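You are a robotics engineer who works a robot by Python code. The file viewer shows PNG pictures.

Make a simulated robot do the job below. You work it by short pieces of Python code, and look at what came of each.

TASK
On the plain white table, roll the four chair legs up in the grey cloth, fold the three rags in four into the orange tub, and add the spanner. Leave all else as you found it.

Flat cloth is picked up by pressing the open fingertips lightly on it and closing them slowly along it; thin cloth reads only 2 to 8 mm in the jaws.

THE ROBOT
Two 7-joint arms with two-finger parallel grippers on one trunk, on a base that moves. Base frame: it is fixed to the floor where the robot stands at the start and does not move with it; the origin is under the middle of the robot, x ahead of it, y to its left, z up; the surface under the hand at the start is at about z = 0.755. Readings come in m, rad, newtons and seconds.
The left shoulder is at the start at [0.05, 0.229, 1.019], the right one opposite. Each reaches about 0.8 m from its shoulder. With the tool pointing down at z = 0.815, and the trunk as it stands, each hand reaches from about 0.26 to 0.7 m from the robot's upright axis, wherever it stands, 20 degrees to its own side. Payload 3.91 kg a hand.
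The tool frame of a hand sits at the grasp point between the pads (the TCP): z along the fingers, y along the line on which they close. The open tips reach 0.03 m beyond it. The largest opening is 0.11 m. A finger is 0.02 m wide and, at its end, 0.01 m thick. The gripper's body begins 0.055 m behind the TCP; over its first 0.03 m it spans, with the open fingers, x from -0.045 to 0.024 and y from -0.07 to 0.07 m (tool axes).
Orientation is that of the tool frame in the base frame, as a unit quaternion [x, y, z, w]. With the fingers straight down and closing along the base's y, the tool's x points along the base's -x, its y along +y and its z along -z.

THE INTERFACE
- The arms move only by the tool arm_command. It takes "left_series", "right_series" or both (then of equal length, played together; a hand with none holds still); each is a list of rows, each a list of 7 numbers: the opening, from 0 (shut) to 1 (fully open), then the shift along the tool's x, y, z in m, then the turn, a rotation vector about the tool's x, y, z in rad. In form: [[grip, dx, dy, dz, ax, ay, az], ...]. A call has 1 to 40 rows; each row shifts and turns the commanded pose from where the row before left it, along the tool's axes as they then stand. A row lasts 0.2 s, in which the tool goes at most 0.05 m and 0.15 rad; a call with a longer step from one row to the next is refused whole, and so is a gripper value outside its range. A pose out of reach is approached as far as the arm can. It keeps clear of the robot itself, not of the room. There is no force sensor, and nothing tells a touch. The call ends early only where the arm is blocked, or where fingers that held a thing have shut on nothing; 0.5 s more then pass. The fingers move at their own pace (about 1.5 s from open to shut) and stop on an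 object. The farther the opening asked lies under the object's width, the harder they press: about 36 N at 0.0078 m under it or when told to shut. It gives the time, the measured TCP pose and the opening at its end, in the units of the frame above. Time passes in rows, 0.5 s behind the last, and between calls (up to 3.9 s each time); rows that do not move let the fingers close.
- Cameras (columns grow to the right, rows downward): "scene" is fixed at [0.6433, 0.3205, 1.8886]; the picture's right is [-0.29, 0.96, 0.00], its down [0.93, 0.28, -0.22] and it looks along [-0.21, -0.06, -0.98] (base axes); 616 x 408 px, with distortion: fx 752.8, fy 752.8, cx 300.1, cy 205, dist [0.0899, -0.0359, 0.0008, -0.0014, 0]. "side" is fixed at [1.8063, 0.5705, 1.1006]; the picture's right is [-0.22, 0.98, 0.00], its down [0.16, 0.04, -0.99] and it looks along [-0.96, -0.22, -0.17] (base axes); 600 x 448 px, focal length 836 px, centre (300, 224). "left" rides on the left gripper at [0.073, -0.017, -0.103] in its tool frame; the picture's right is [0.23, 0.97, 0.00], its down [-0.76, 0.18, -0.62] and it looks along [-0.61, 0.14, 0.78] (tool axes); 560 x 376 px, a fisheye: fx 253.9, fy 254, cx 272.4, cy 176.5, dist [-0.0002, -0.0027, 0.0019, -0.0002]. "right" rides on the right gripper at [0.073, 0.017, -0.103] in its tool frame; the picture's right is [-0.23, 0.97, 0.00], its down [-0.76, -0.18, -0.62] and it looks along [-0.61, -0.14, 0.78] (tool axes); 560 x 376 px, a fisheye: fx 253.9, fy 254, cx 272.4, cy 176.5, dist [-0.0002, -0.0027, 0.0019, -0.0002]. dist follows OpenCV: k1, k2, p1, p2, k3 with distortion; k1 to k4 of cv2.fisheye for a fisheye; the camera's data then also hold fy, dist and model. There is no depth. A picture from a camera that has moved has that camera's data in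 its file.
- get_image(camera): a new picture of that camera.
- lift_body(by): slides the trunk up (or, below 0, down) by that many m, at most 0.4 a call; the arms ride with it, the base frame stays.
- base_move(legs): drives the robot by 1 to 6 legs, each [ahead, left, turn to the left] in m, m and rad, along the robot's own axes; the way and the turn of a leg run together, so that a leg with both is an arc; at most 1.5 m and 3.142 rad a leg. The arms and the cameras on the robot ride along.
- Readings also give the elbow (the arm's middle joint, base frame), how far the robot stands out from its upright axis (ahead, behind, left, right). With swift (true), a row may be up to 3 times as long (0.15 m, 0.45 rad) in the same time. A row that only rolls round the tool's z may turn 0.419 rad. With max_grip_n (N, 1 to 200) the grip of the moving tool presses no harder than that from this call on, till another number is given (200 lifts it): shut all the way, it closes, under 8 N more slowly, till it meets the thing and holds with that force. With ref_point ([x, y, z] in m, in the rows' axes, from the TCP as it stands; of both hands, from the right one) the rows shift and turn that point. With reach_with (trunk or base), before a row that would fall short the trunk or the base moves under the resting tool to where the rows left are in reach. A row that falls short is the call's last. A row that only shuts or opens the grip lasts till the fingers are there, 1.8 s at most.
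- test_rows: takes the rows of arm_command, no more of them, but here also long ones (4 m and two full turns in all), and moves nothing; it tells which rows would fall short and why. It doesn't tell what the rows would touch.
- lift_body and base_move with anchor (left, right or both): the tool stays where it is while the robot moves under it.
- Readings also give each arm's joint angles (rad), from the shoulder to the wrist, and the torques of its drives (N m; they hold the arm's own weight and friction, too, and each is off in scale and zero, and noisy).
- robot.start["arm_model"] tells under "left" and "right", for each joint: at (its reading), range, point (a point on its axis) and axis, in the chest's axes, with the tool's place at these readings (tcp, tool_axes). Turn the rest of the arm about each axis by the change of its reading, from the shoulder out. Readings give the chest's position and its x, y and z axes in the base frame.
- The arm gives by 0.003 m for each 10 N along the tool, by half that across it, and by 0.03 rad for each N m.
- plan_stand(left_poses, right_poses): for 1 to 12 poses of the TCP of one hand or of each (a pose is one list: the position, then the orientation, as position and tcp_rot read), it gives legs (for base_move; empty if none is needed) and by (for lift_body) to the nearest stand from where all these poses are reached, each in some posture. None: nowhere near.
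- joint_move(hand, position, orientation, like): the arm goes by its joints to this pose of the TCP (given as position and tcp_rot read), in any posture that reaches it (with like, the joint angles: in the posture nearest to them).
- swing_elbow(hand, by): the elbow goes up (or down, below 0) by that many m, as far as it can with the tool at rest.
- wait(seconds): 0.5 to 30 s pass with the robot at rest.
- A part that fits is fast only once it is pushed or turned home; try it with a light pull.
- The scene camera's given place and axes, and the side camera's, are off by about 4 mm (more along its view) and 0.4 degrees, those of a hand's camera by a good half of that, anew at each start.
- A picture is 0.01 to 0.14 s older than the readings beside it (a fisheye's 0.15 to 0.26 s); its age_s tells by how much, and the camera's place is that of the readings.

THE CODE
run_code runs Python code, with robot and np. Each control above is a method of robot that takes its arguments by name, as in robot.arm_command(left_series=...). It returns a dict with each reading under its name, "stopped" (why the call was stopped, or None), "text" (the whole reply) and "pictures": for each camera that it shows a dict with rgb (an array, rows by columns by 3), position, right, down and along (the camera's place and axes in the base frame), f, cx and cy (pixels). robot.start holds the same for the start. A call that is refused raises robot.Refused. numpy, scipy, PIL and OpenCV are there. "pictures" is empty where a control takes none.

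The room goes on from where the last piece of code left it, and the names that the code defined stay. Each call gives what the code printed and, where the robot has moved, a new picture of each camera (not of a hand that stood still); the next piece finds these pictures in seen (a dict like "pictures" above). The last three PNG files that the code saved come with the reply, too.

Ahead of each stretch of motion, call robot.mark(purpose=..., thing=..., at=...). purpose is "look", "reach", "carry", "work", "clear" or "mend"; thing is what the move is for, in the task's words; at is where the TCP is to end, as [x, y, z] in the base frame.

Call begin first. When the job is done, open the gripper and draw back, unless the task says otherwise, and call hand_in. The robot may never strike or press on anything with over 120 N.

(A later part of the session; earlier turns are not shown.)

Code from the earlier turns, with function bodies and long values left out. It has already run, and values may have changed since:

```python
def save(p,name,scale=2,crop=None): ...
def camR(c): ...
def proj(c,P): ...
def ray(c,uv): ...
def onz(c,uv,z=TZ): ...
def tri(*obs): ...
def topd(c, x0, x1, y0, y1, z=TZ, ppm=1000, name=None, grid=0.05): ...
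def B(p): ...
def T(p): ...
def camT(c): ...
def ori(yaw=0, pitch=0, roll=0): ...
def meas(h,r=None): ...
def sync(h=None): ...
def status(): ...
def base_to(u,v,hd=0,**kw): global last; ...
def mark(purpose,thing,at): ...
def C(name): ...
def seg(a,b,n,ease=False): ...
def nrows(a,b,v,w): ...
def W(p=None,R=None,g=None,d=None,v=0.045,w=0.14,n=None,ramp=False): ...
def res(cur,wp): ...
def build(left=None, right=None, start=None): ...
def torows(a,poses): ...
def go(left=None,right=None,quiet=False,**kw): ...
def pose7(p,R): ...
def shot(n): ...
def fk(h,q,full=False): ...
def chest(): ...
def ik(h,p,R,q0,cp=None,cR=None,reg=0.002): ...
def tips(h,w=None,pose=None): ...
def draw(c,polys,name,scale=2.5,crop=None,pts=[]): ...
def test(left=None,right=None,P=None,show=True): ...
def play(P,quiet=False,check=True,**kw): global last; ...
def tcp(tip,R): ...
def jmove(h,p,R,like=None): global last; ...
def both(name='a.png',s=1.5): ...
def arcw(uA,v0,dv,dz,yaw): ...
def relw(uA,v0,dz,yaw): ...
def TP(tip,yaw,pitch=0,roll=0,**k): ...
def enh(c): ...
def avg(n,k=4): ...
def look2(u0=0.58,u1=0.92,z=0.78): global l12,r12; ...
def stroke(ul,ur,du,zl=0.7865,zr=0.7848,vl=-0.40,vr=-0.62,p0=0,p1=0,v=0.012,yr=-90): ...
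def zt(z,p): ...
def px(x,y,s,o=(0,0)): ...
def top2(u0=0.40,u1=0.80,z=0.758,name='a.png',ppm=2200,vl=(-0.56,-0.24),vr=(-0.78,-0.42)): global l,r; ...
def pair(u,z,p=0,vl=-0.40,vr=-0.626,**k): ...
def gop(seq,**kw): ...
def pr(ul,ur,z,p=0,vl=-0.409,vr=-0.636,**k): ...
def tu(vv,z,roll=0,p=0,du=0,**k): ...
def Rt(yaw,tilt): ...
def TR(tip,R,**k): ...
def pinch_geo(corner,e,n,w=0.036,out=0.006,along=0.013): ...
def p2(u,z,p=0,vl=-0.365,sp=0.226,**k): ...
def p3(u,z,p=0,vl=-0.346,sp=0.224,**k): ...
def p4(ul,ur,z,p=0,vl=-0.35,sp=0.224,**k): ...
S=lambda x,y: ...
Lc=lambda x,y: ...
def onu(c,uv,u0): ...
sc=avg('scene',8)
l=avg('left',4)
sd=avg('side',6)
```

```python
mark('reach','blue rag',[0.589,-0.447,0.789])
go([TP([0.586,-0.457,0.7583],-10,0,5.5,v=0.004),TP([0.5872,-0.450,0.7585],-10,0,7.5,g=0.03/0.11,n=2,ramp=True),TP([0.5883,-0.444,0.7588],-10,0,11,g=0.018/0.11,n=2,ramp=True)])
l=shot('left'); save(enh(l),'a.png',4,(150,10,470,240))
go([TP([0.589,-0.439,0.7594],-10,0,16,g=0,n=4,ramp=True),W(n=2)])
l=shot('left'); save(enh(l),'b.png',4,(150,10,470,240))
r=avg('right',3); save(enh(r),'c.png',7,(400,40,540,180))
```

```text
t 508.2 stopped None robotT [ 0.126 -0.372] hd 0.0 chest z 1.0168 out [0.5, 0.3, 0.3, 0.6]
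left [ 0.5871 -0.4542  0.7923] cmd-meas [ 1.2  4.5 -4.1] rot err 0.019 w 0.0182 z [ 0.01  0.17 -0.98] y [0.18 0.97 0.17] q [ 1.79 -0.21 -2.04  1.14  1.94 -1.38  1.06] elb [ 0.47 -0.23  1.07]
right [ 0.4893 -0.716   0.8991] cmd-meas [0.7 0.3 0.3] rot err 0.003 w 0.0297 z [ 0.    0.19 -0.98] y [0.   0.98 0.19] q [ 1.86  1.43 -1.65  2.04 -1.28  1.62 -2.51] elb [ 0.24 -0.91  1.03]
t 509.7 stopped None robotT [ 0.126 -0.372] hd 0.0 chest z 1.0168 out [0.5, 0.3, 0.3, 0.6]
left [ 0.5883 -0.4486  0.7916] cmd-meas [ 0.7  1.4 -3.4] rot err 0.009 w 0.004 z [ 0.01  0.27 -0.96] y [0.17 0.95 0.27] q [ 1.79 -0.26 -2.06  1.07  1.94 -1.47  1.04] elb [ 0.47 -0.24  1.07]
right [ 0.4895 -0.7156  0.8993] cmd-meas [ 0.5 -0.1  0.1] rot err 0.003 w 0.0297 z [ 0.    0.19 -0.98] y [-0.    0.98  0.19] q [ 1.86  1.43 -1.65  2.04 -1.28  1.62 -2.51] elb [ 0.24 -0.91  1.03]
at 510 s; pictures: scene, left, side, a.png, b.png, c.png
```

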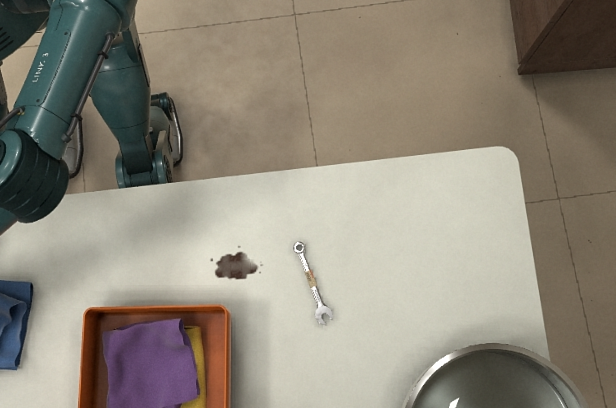

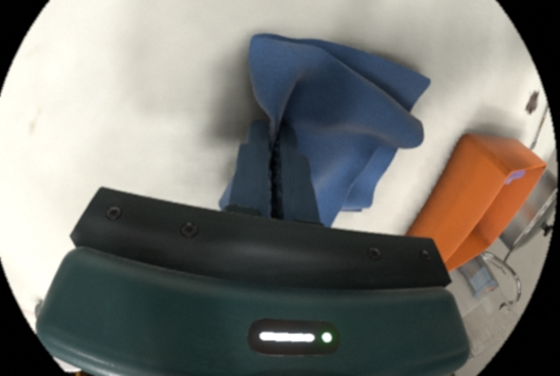

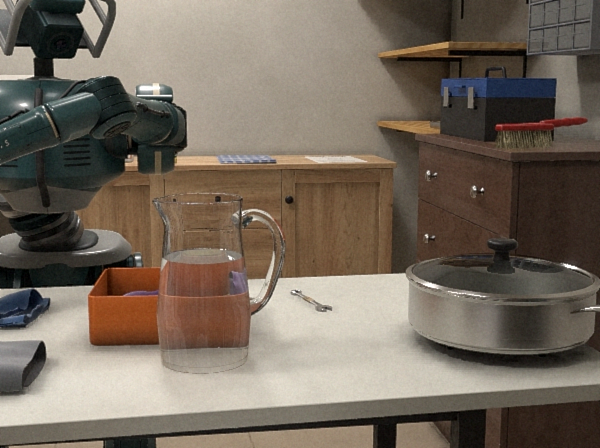

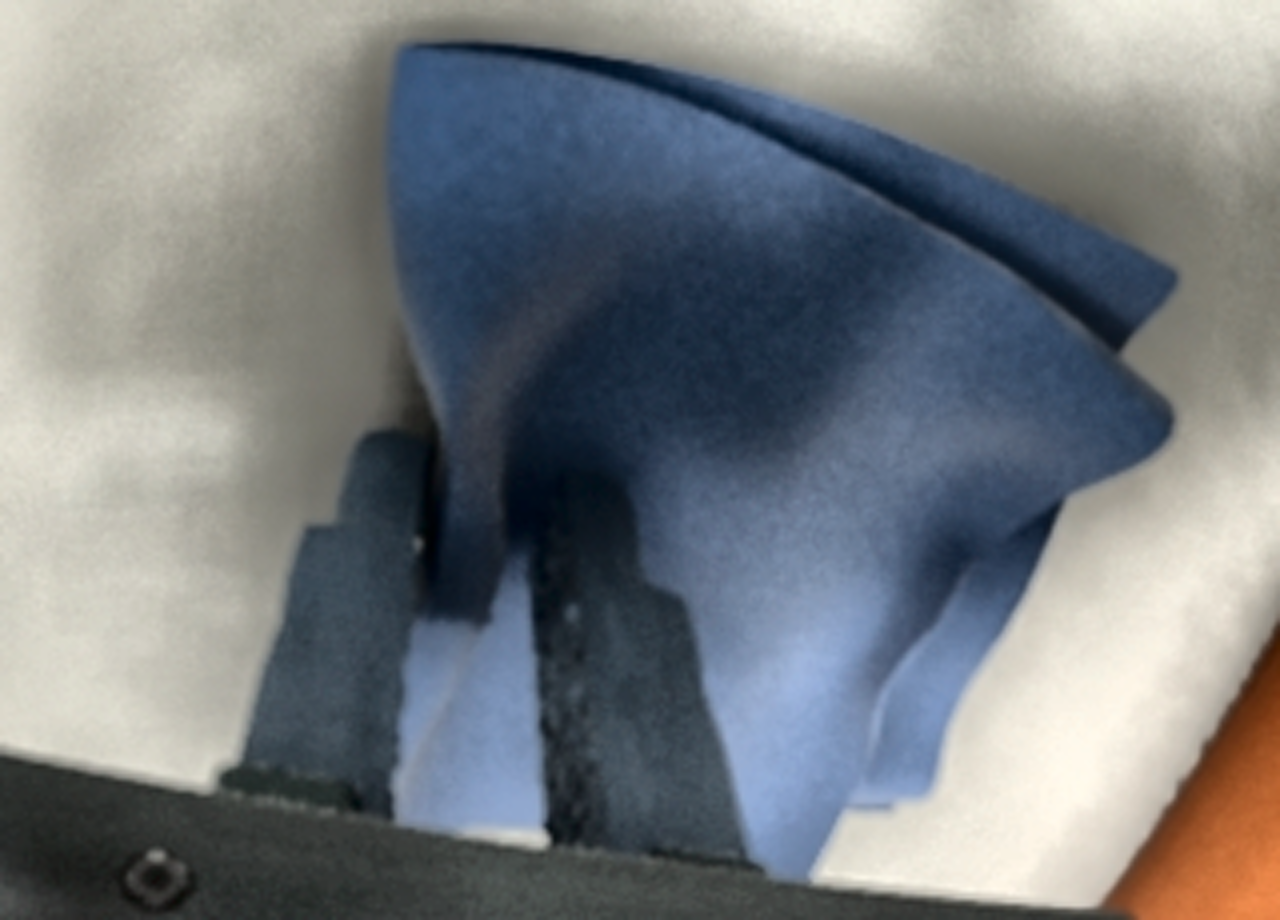

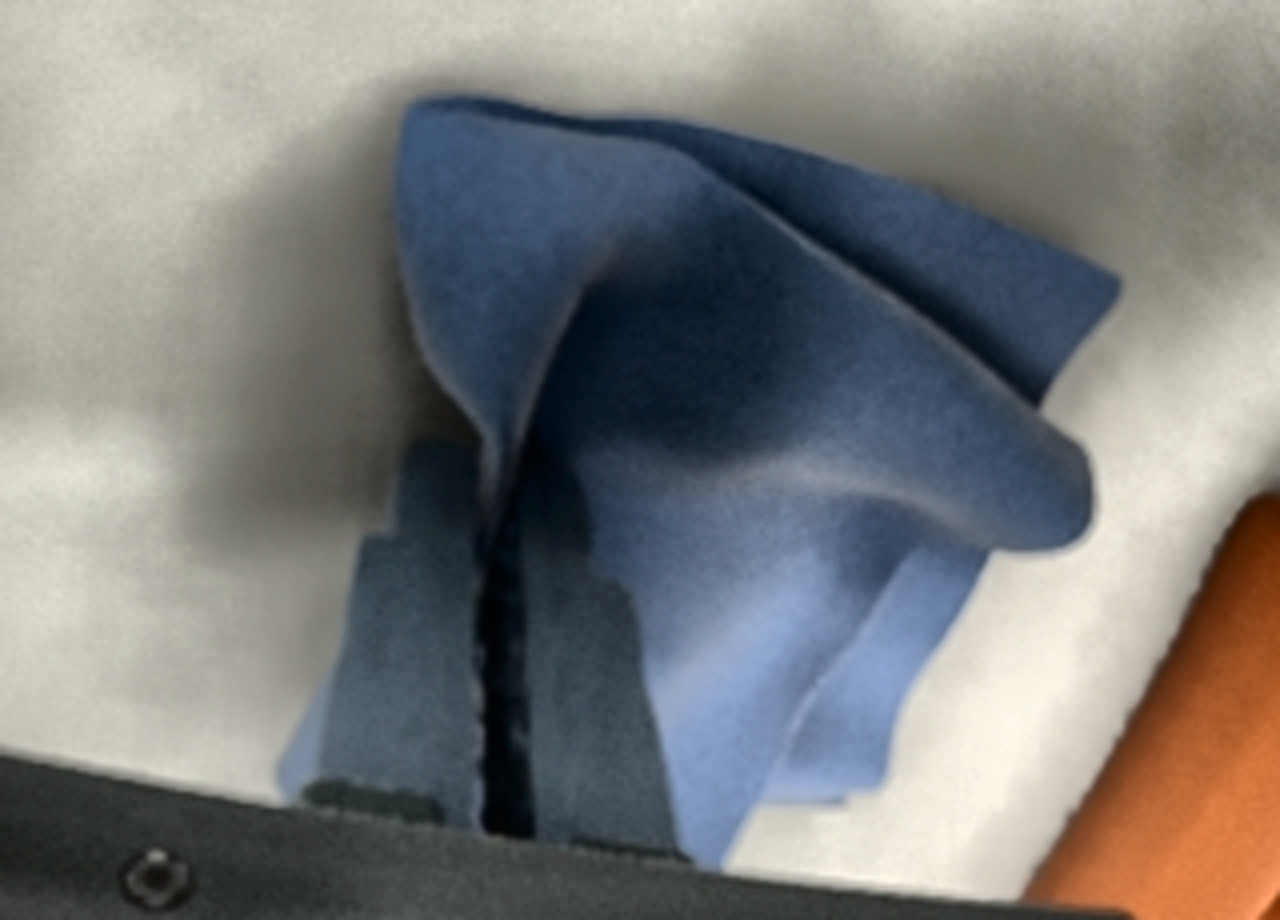

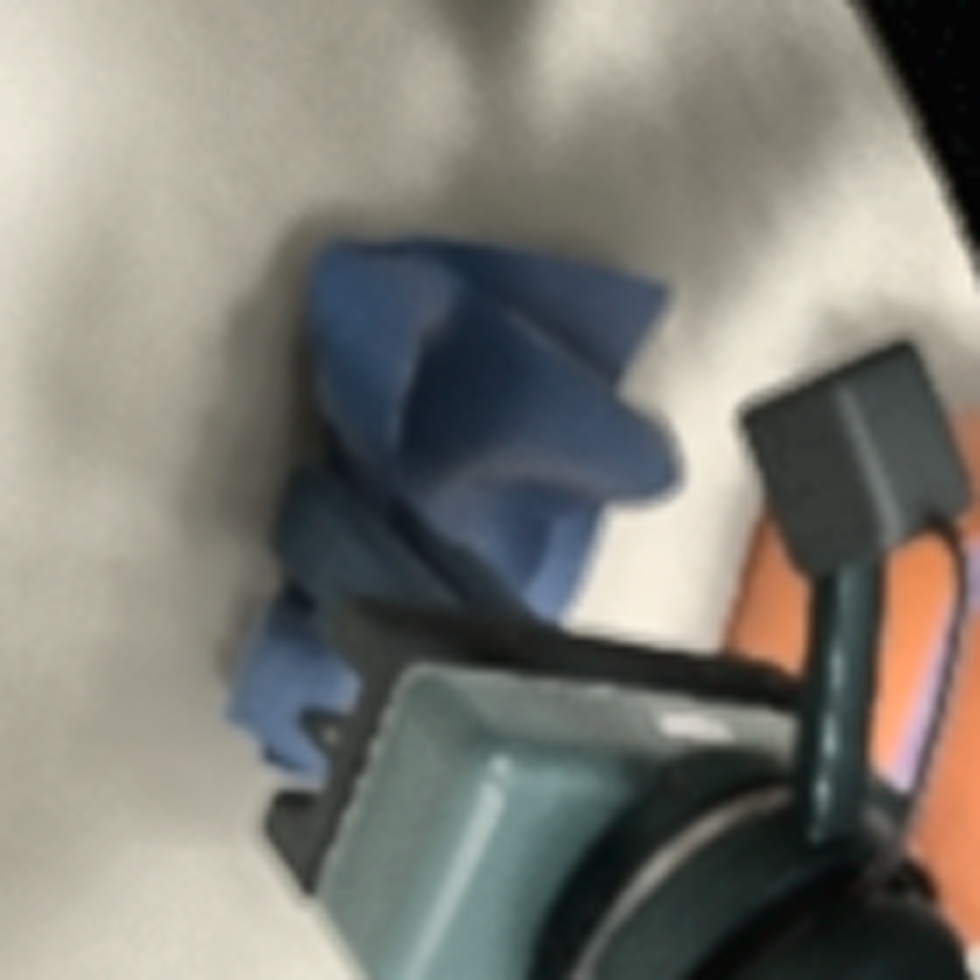

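```python
mark('carry','blue rag',[0.594,-0.42,0.855])
go([TP([0.589,-0.437,0.78],-10,0,14,v=0.012),TP([0.594,-0.415,0.825],-9,0,10,v=0.018)])
l=shot('left'); save(enh(l),'b.png',3)
r=avg('right',3); save(enh(r),'a.png',7,(400,40,540,180))
sd=avg('side',6); save(enh(sd),'c.png',10,(0,240,80,340))
```

```text
t 511.2 stopped None robotT [ 0.126 -0.372] hd 0.0 chest z 1.0168 out [0.51, 0.3, 0.3, 0.6]
left [ 0.5939 -0.42    0.8549] cmd-meas [ 0.1 -0.2 -0.4] rot err 0.005 w 0.0038 z [ 0.    0.17 -0.99] y [0.16 0.97 0.17] q [ 1.9  -0.08 -1.96  1.25  1.96 -1.48  1.06] elb [ 0.47 -0.19  1.11]
right [ 0.4901 -0.7156  0.8993] cmd-meas [-0.1 -0.1  0.1] rot err 0.003 w 0.0297 z [ 0.    0.19 -0.98] y [-0.    0.98  0.19] q [ 1.86  1.43 -1.65  2.04 -1.28  1.62 -2.51] elb [ 0.24 -0.91  1.03]
at 512 s; pictures: scene, left, side, b.png, a.png, c.png
```

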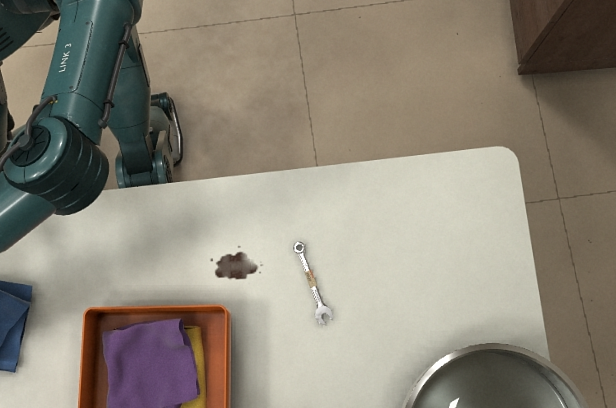

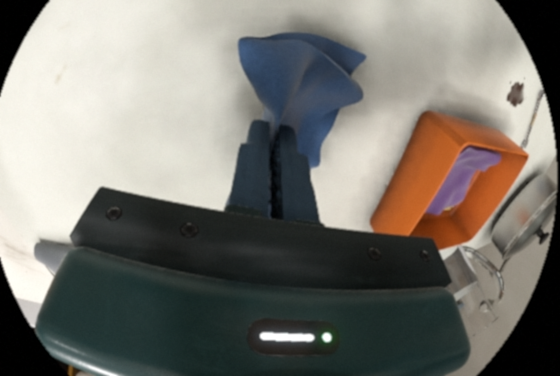

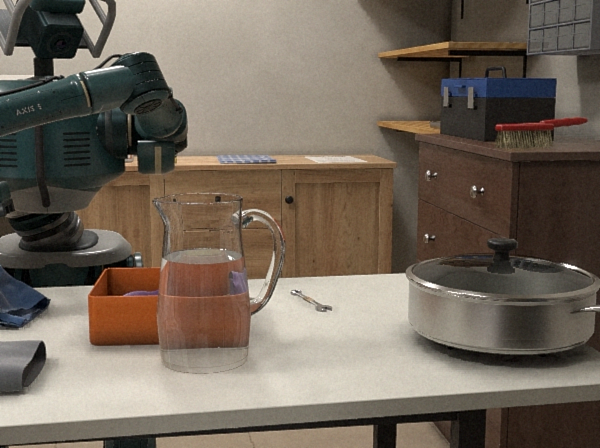

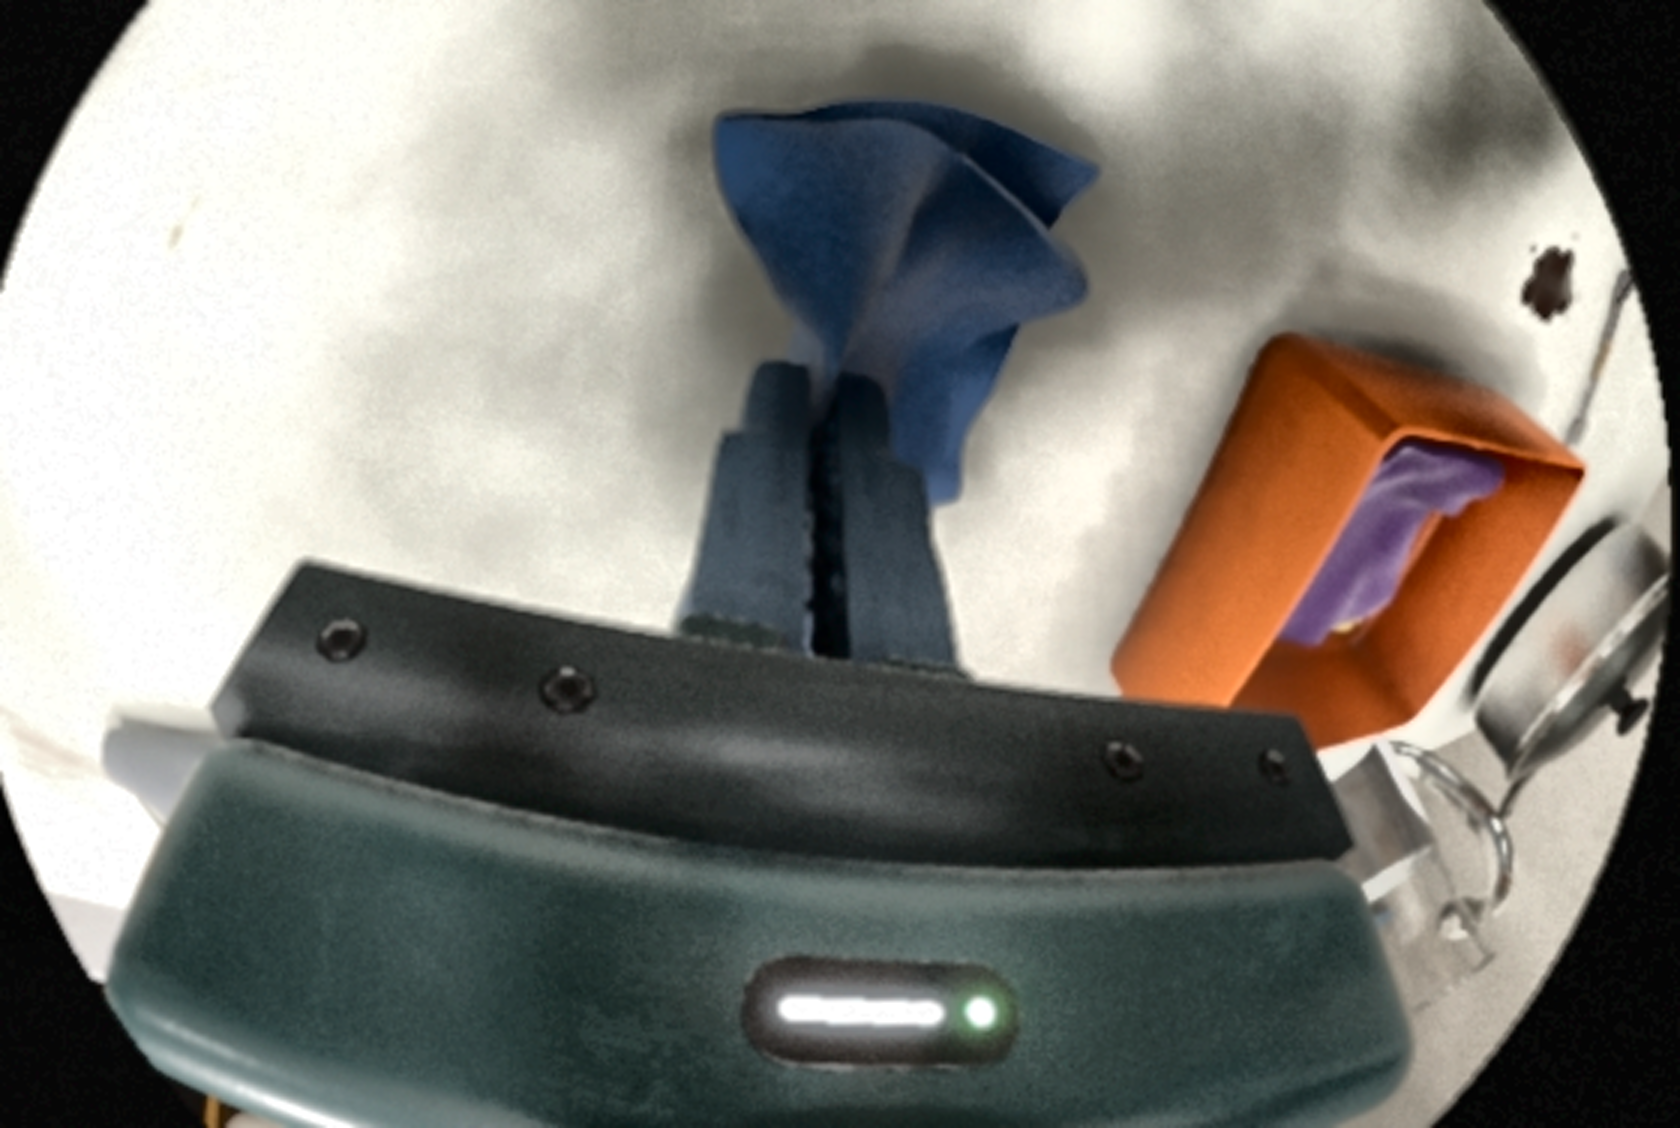

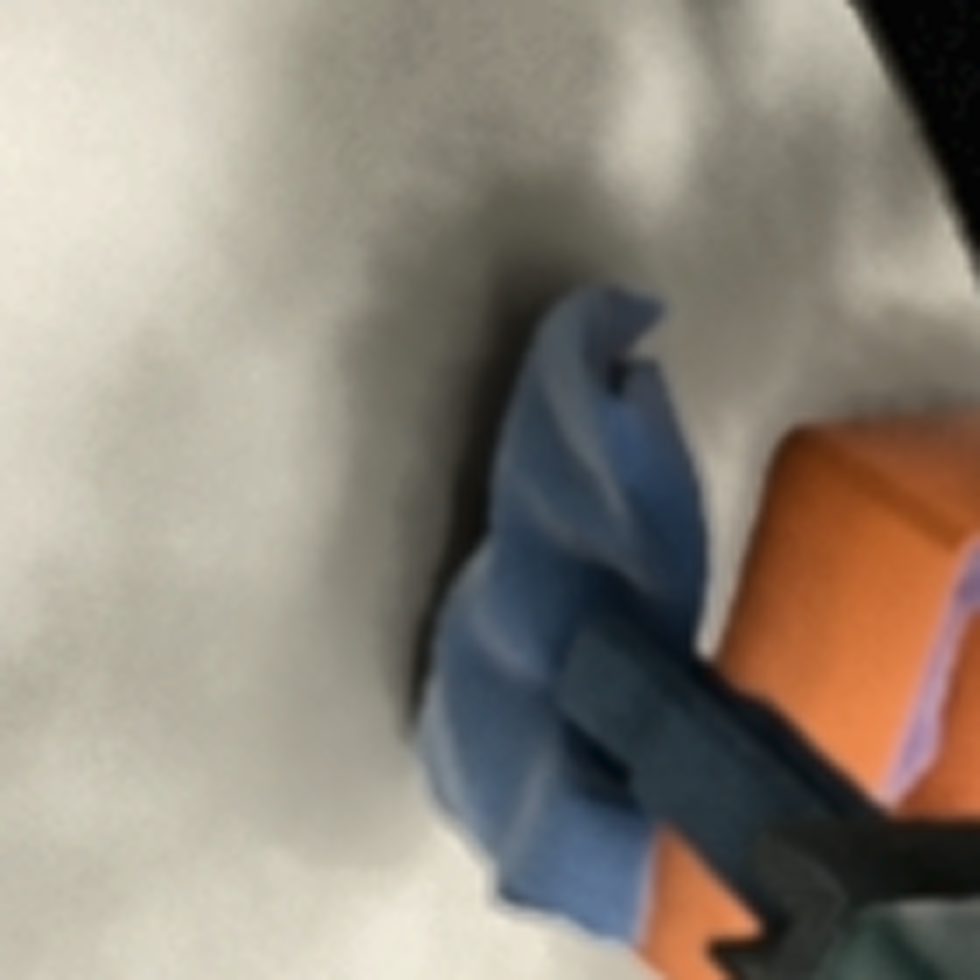

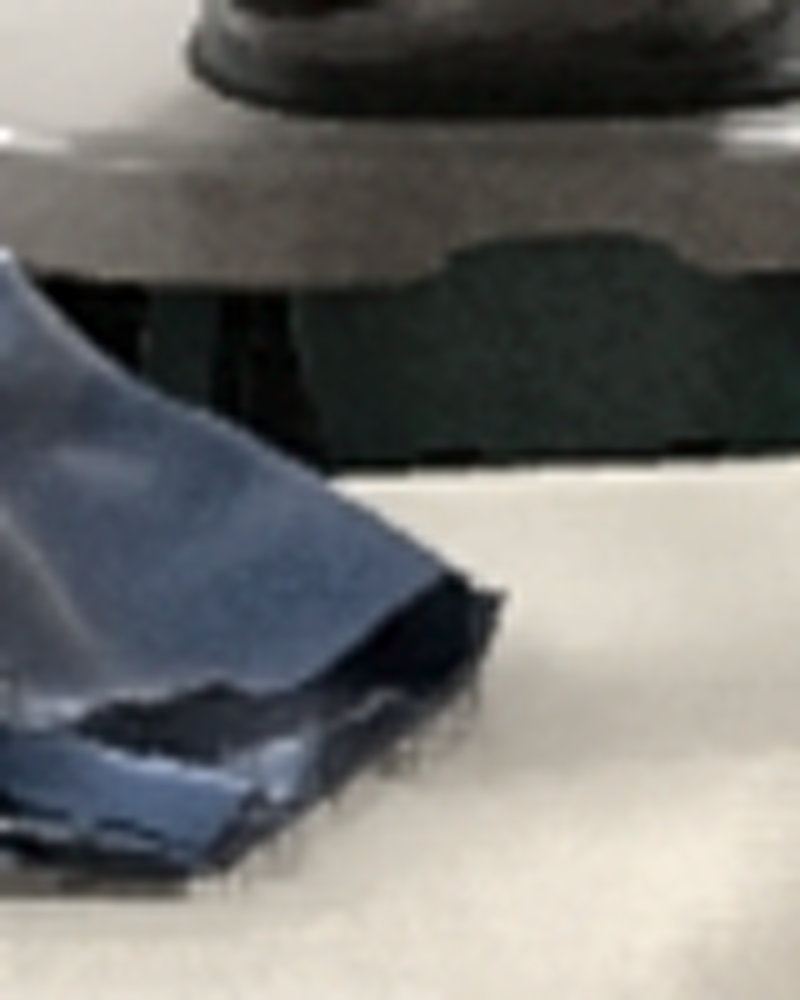

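```python
mark('carry','blue rag',[0.64,-0.33,0.995])
go([TP([0.602,-0.385,0.885],-8,0,8,v=0.022),TP([0.63,-0.335,0.965],-5,0,8,v=0.03)])
l=shot('left'); save(enh(l),'b.png',3)
sc=avg('scene',5); save(enh(sc),'a.png',7,(0,240,130,400))
sd=avg('side',8); save(enh(sd),'c.png',8,(0,160,130,300))
```

```text
t 513.6 stopped None robotT [ 0.126 -0.372] hd 0.0 chest z 1.0166 out [0.55, 0.3, 0.31, 0.6]
left [ 0.6299 -0.3391  0.9957] cmd-meas [ 0.1 -0.1 -1. ] rot err 0.004 w 0.0038 z [-0.    0.14 -0.99] y [0.09 0.99 0.14] q [ 2.1   0.12 -1.87  1.17  2.06 -1.7   0.88] elb [ 0.45 -0.13  1.17]
right [ 0.4901 -0.7154  0.8992] cmd-meas [-0.1 -0.3  0.2] rot err 0.003 w 0.0297 z [ 0.    0.19 -0.98] y [-0.    0.98  0.19] q [ 1.86  1.43 -1.65  2.04 -1.28  1.62 -2.51] elb [ 0.24 -0.91  1.03]
at 515 s; pictures: scene, left, side, b.png, a.png, c.png
```

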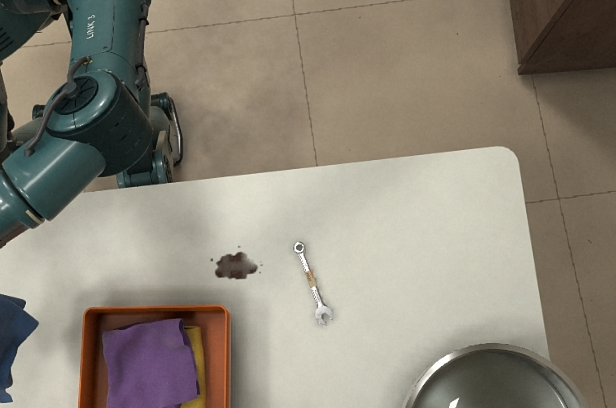

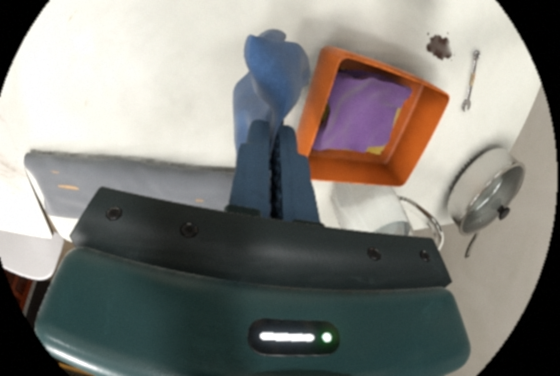

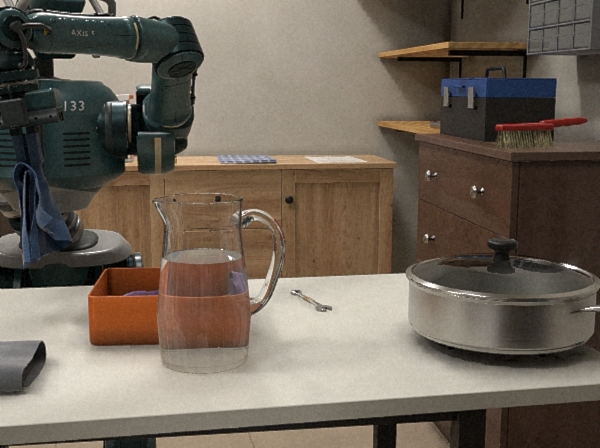

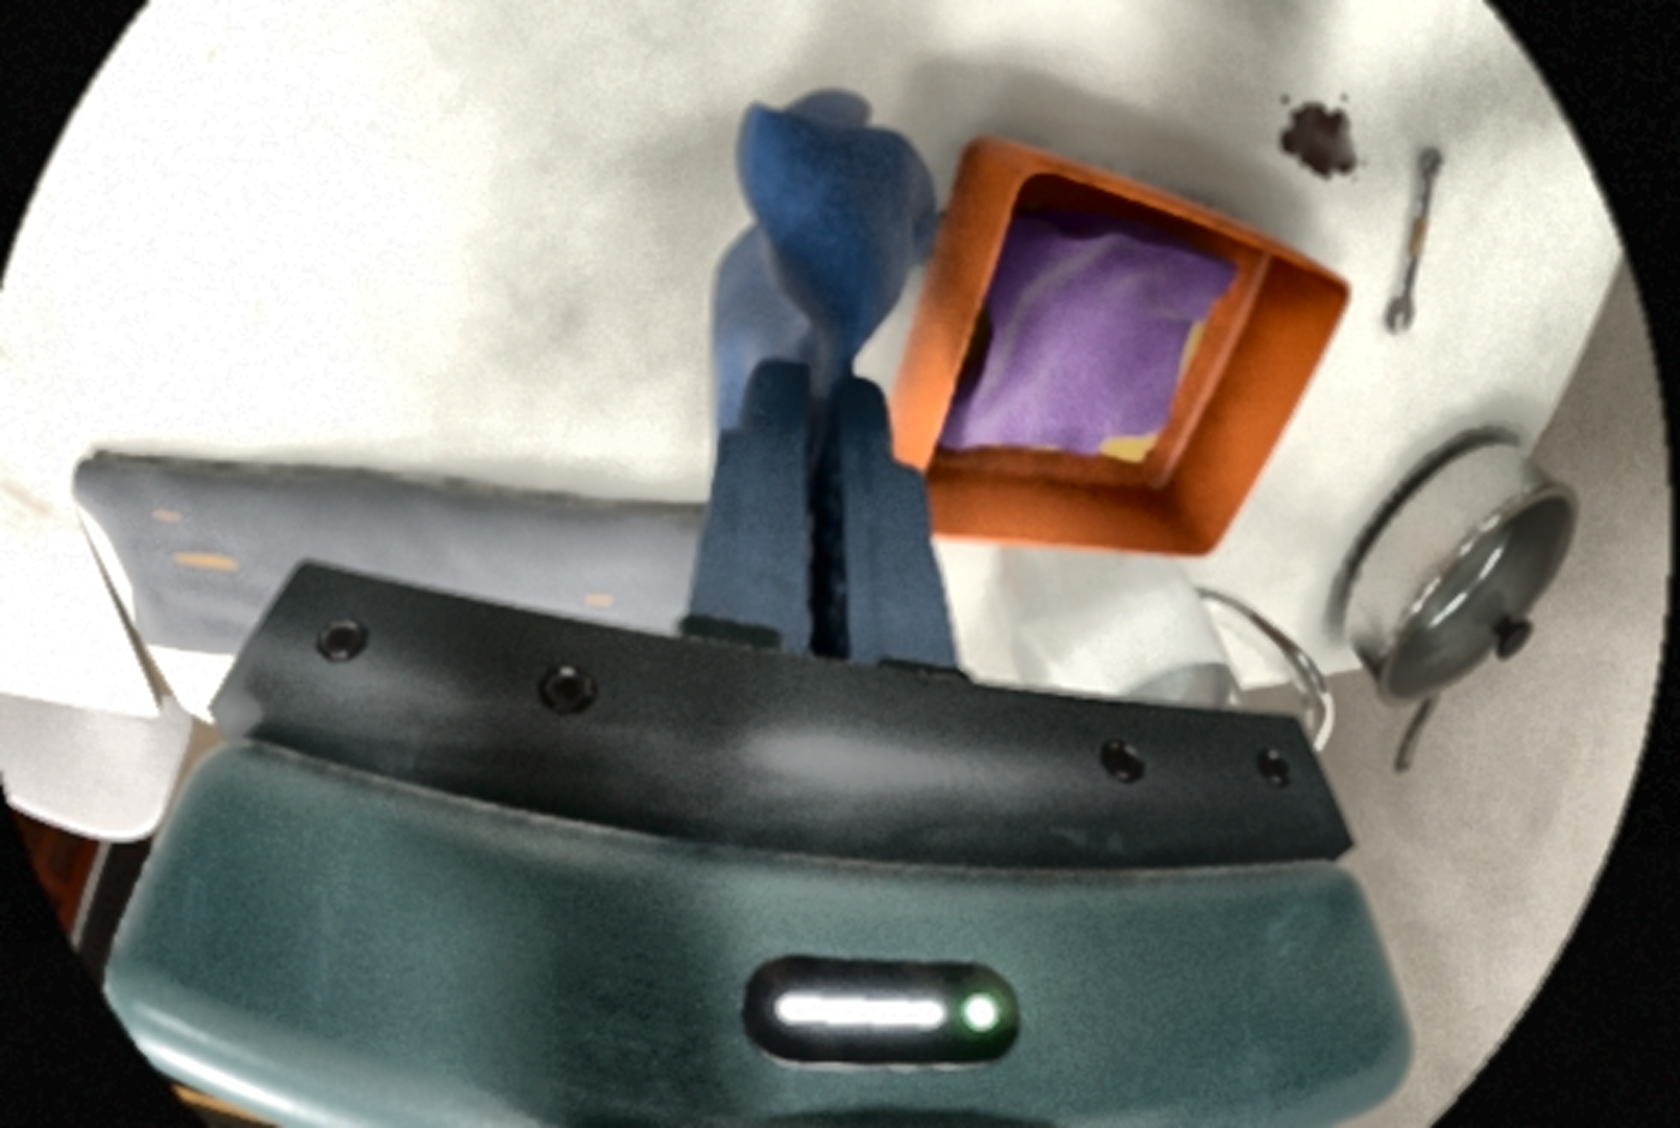

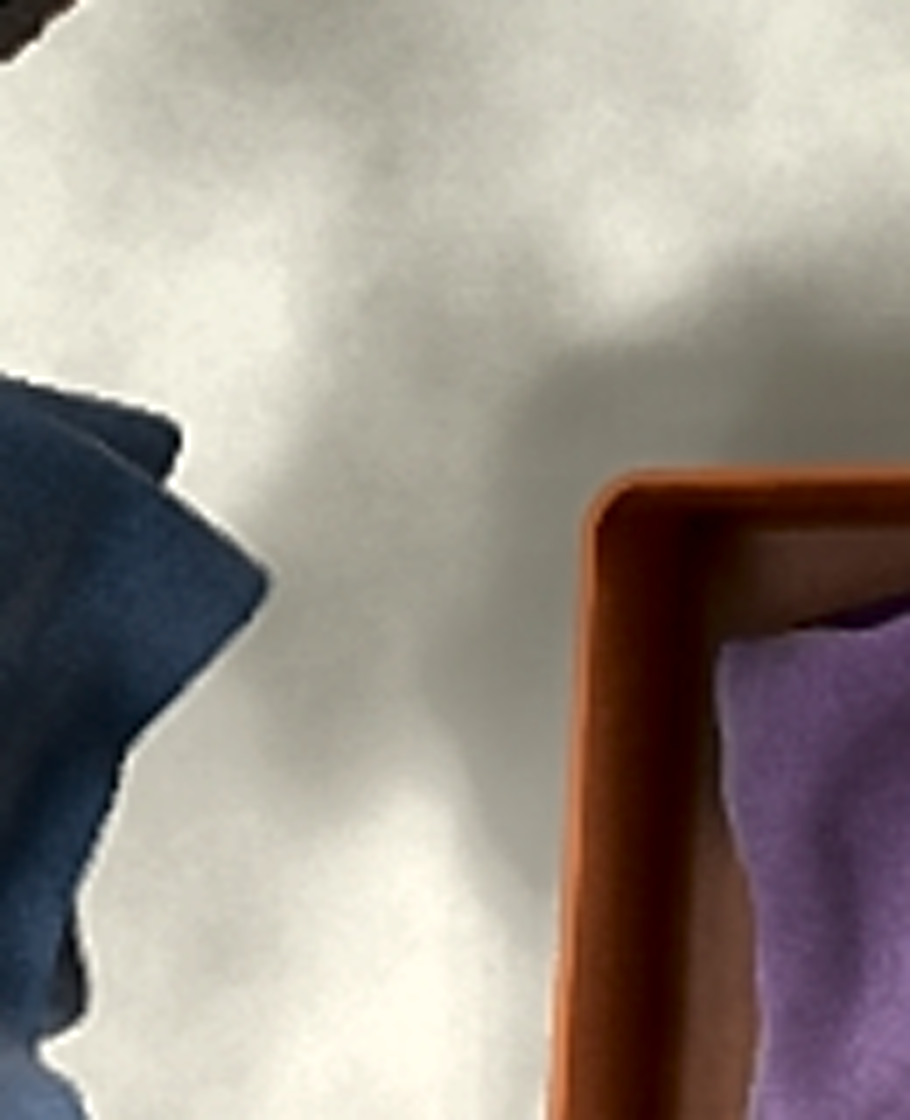

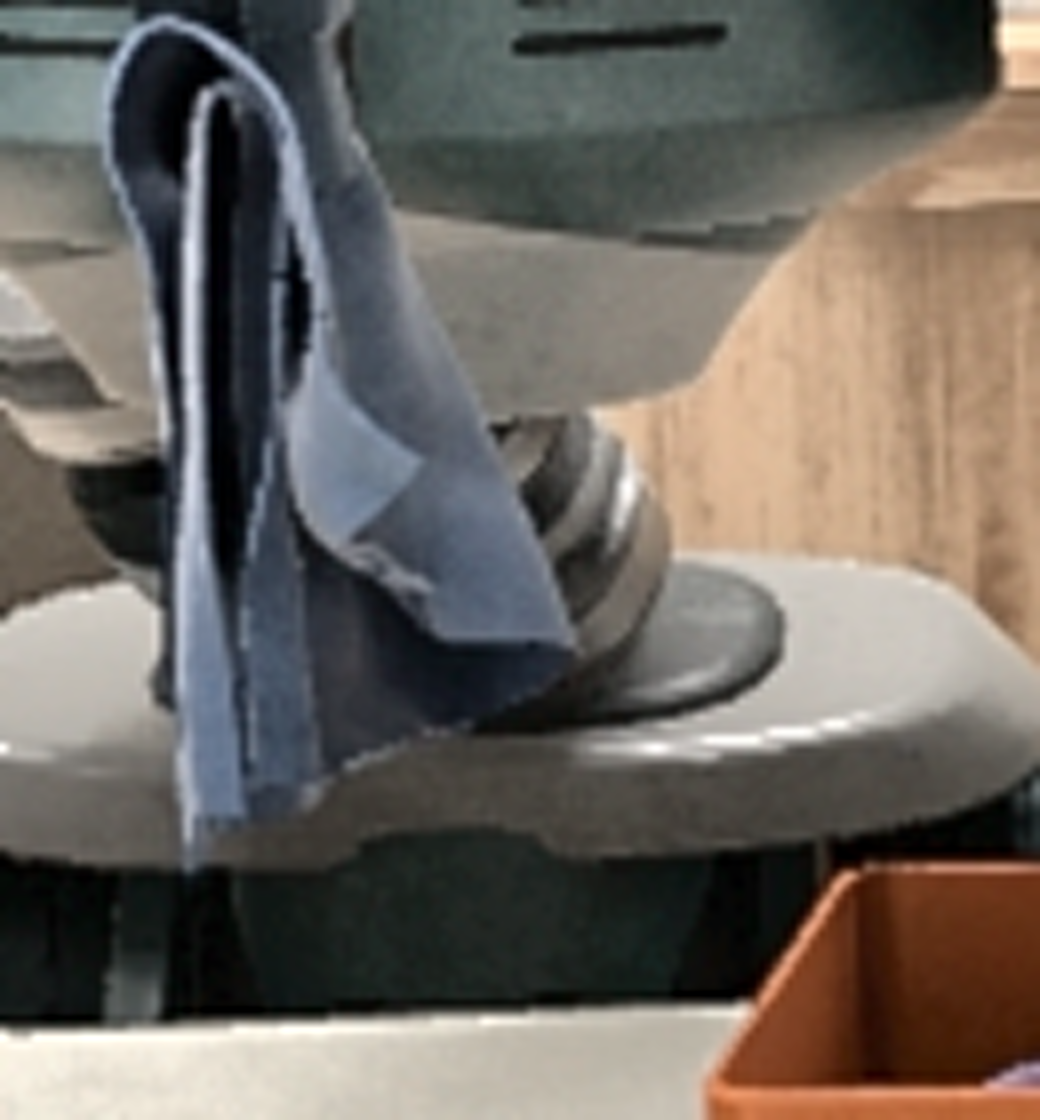

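```python
mark('carry','blue rag',[0.69,-0.21,0.83])
go([TP([0.655,-0.28,0.985],-5,0,9,v=0.025),tu(-0.16,0.985,12,du=0.0,v=0.03),tu(-0.11,0.975,14,du=0.003,v=0.02),tu(-0.103,0.955,15,du=0.004,v=0.012)])
l=avg('left',2); save(enh(l),'b.png',3)
sc=avg('scene',5); save(enh(sc),'a.png',6,(60,260,260,408))
sd=avg('side',8); save(enh(sd),'c.png',7,(100,140,260,300))
```

```text
t 518.5 stopped None robotT [ 0.126 -0.372] hd 0.0 chest z 1.0165 out [0.62, 0.3, 0.42, 0.6]
left [ 0.7022 -0.1105  0.9854] cmd-meas [-0.5 -0.3 -1.4] rot err 0.005 w 0.0038 z [ 0.    0.26 -0.97] y [0.09 0.96 0.26] q [ 2.08  0.45 -2.04  1.07  1.84 -1.73  0.41] elb [ 0.43 -0.03  1.15]
right [ 0.4901 -0.7155  0.8993] cmd-meas [-0.1 -0.2  0.1] rot err 0.003 w 0.0297 z [ 0.    0.19 -0.98] y [-0.    0.98  0.19] q [ 1.86  1.43 -1.65  2.04 -1.28  1.62 -2.51] elb [ 0.24 -0.91  1.03]
at 520 s; pictures: scene, left, side, b.png, a.png, c.png
```

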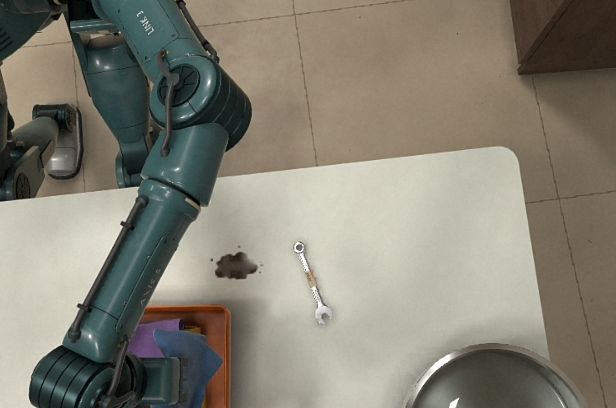

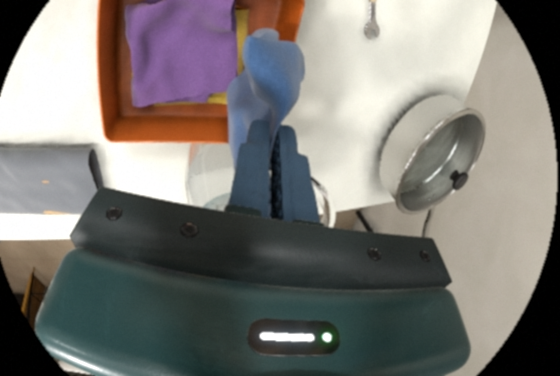

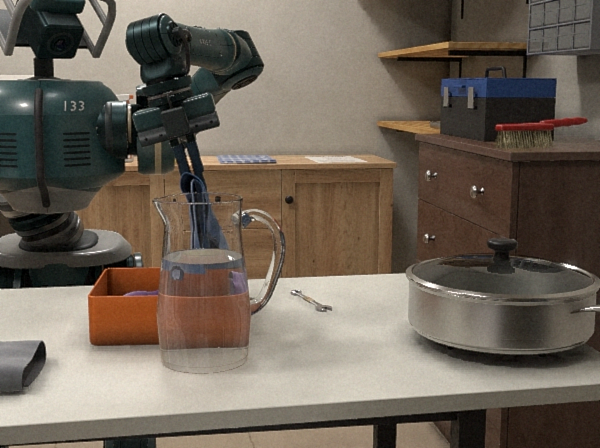

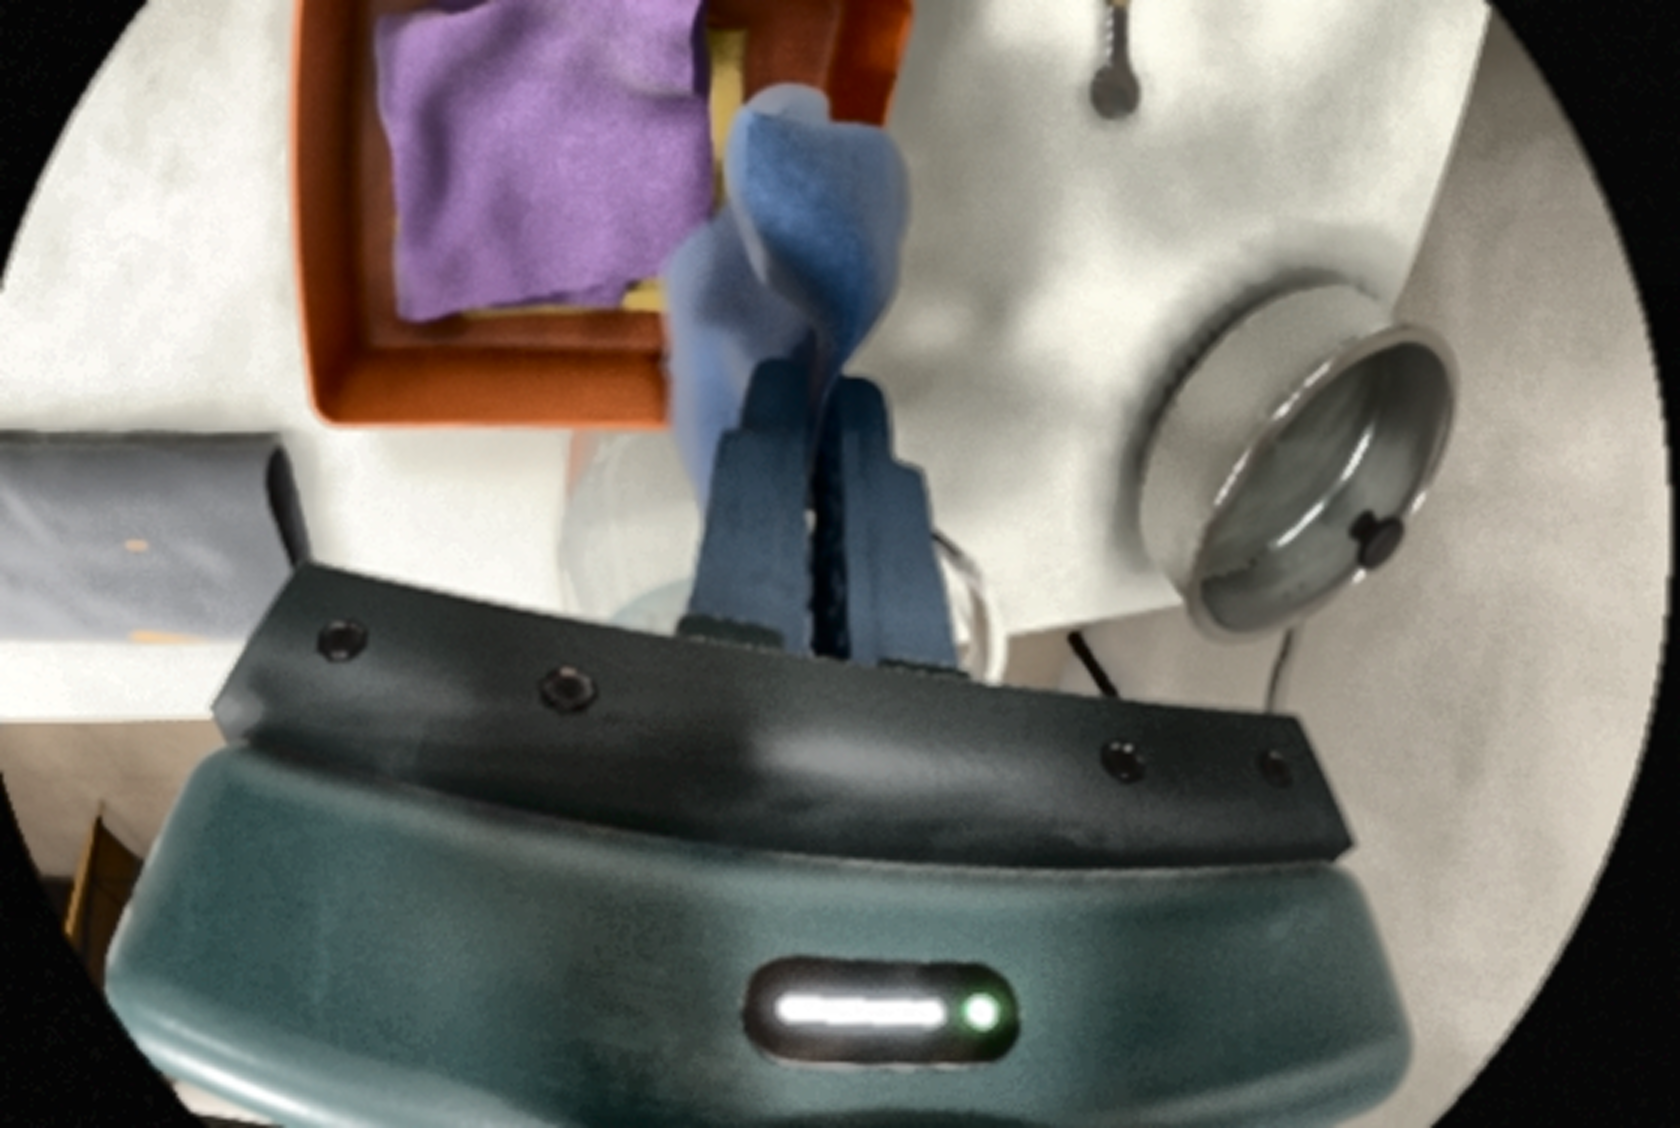

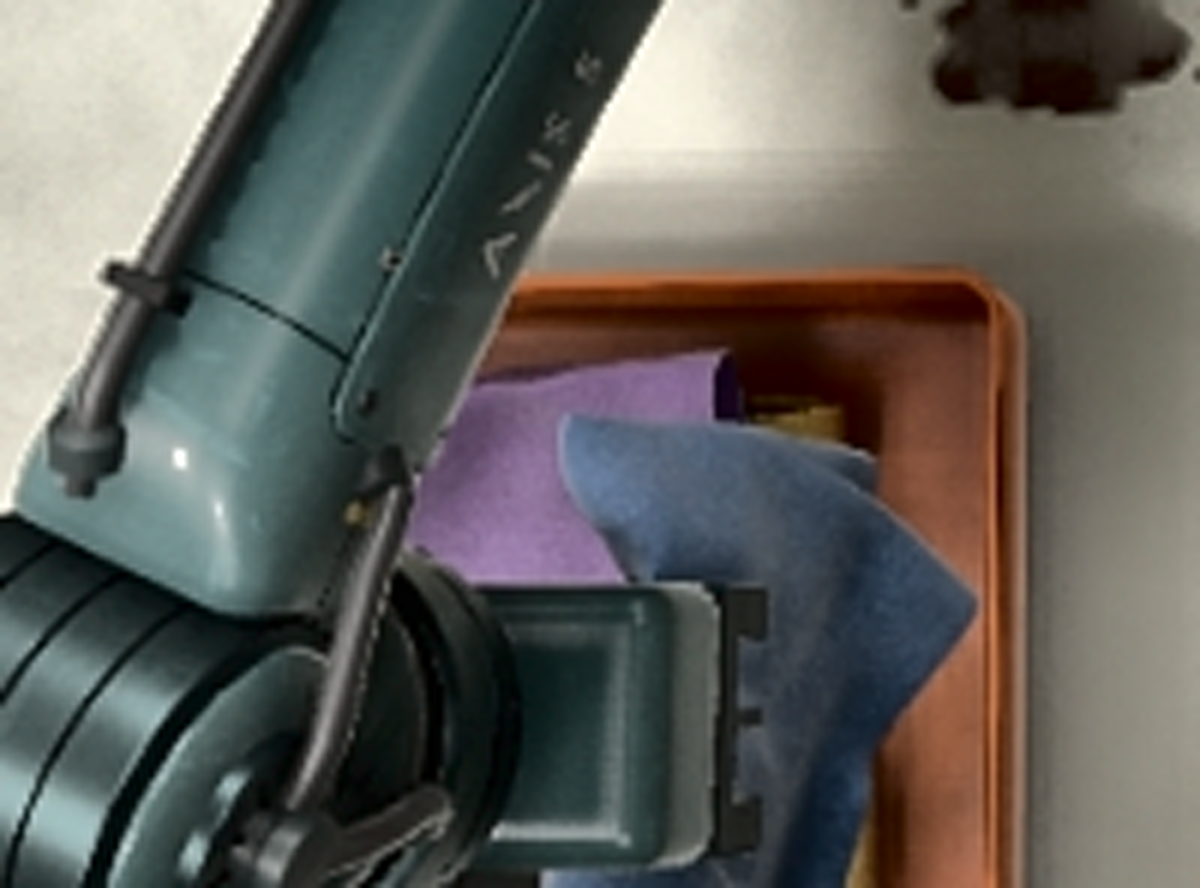

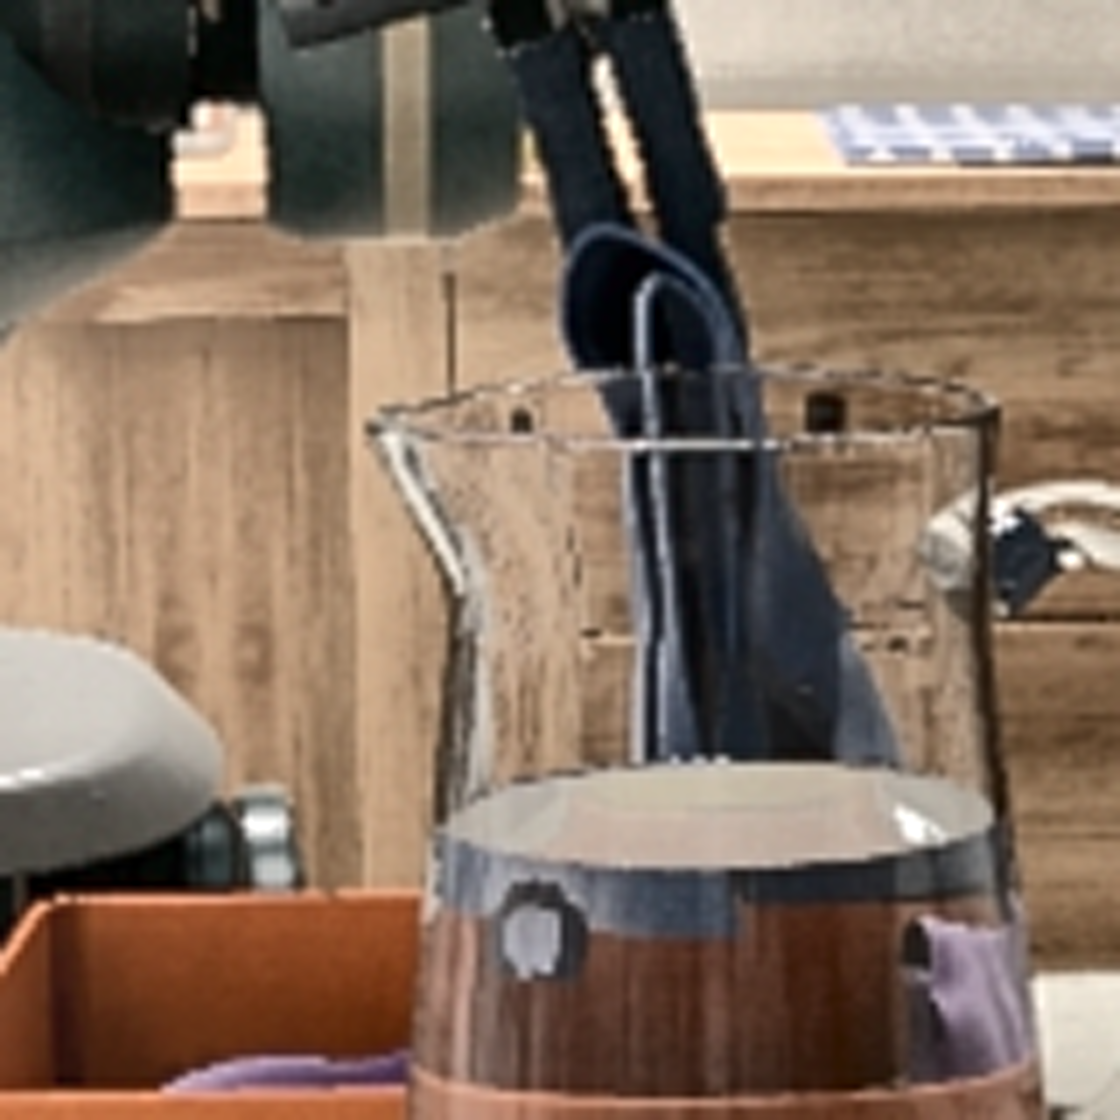

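```python
go([tu(-0.111,0.938,15,du=0.003,v=0.014),tu(-0.109,0.914,15,du=0.003,v=0.014),tu(-0.124,0.896,15,du=0.003,v=0.014),tu(-0.153,0.873,15,du=0.003,v=0.018)])
l=avg('left',2); save(enh(l),'b.png',3)
sc=avg('scene',5); save(enh(sc),'a.png',6,(60,260,260,408))
```

```text
t 521.9 stopped None robotT [ 0.126 -0.372] hd 0.0 chest z 1.016 out [0.62, 0.3, 0.4, 0.6]
left [ 0.6967 -0.1606  0.9032] cmd-meas [-0.6 -0.2 -1.2] rot err 0.005 w 0.0038 z [ 0.    0.26 -0.97] y [0.09 0.96 0.26] q [ 1.96  0.4  -2.05  1.19  1.82 -1.59  0.59] elb [ 0.45 -0.04  1.12]
right [ 0.4901 -0.7154  0.8993] cmd-meas [-0.1 -0.3  0.1] rot err 0.003 w 0.0297 z [ 0.    0.19 -0.98] y [-0.    0.98  0.19] q [ 1.87  1.43 -1.65  2.04 -1.28  1.62 -2.51] elb [ 0.24 -0.91  1.03]
at 522 s; pictures: scene, left, side, b.png, a.png
```

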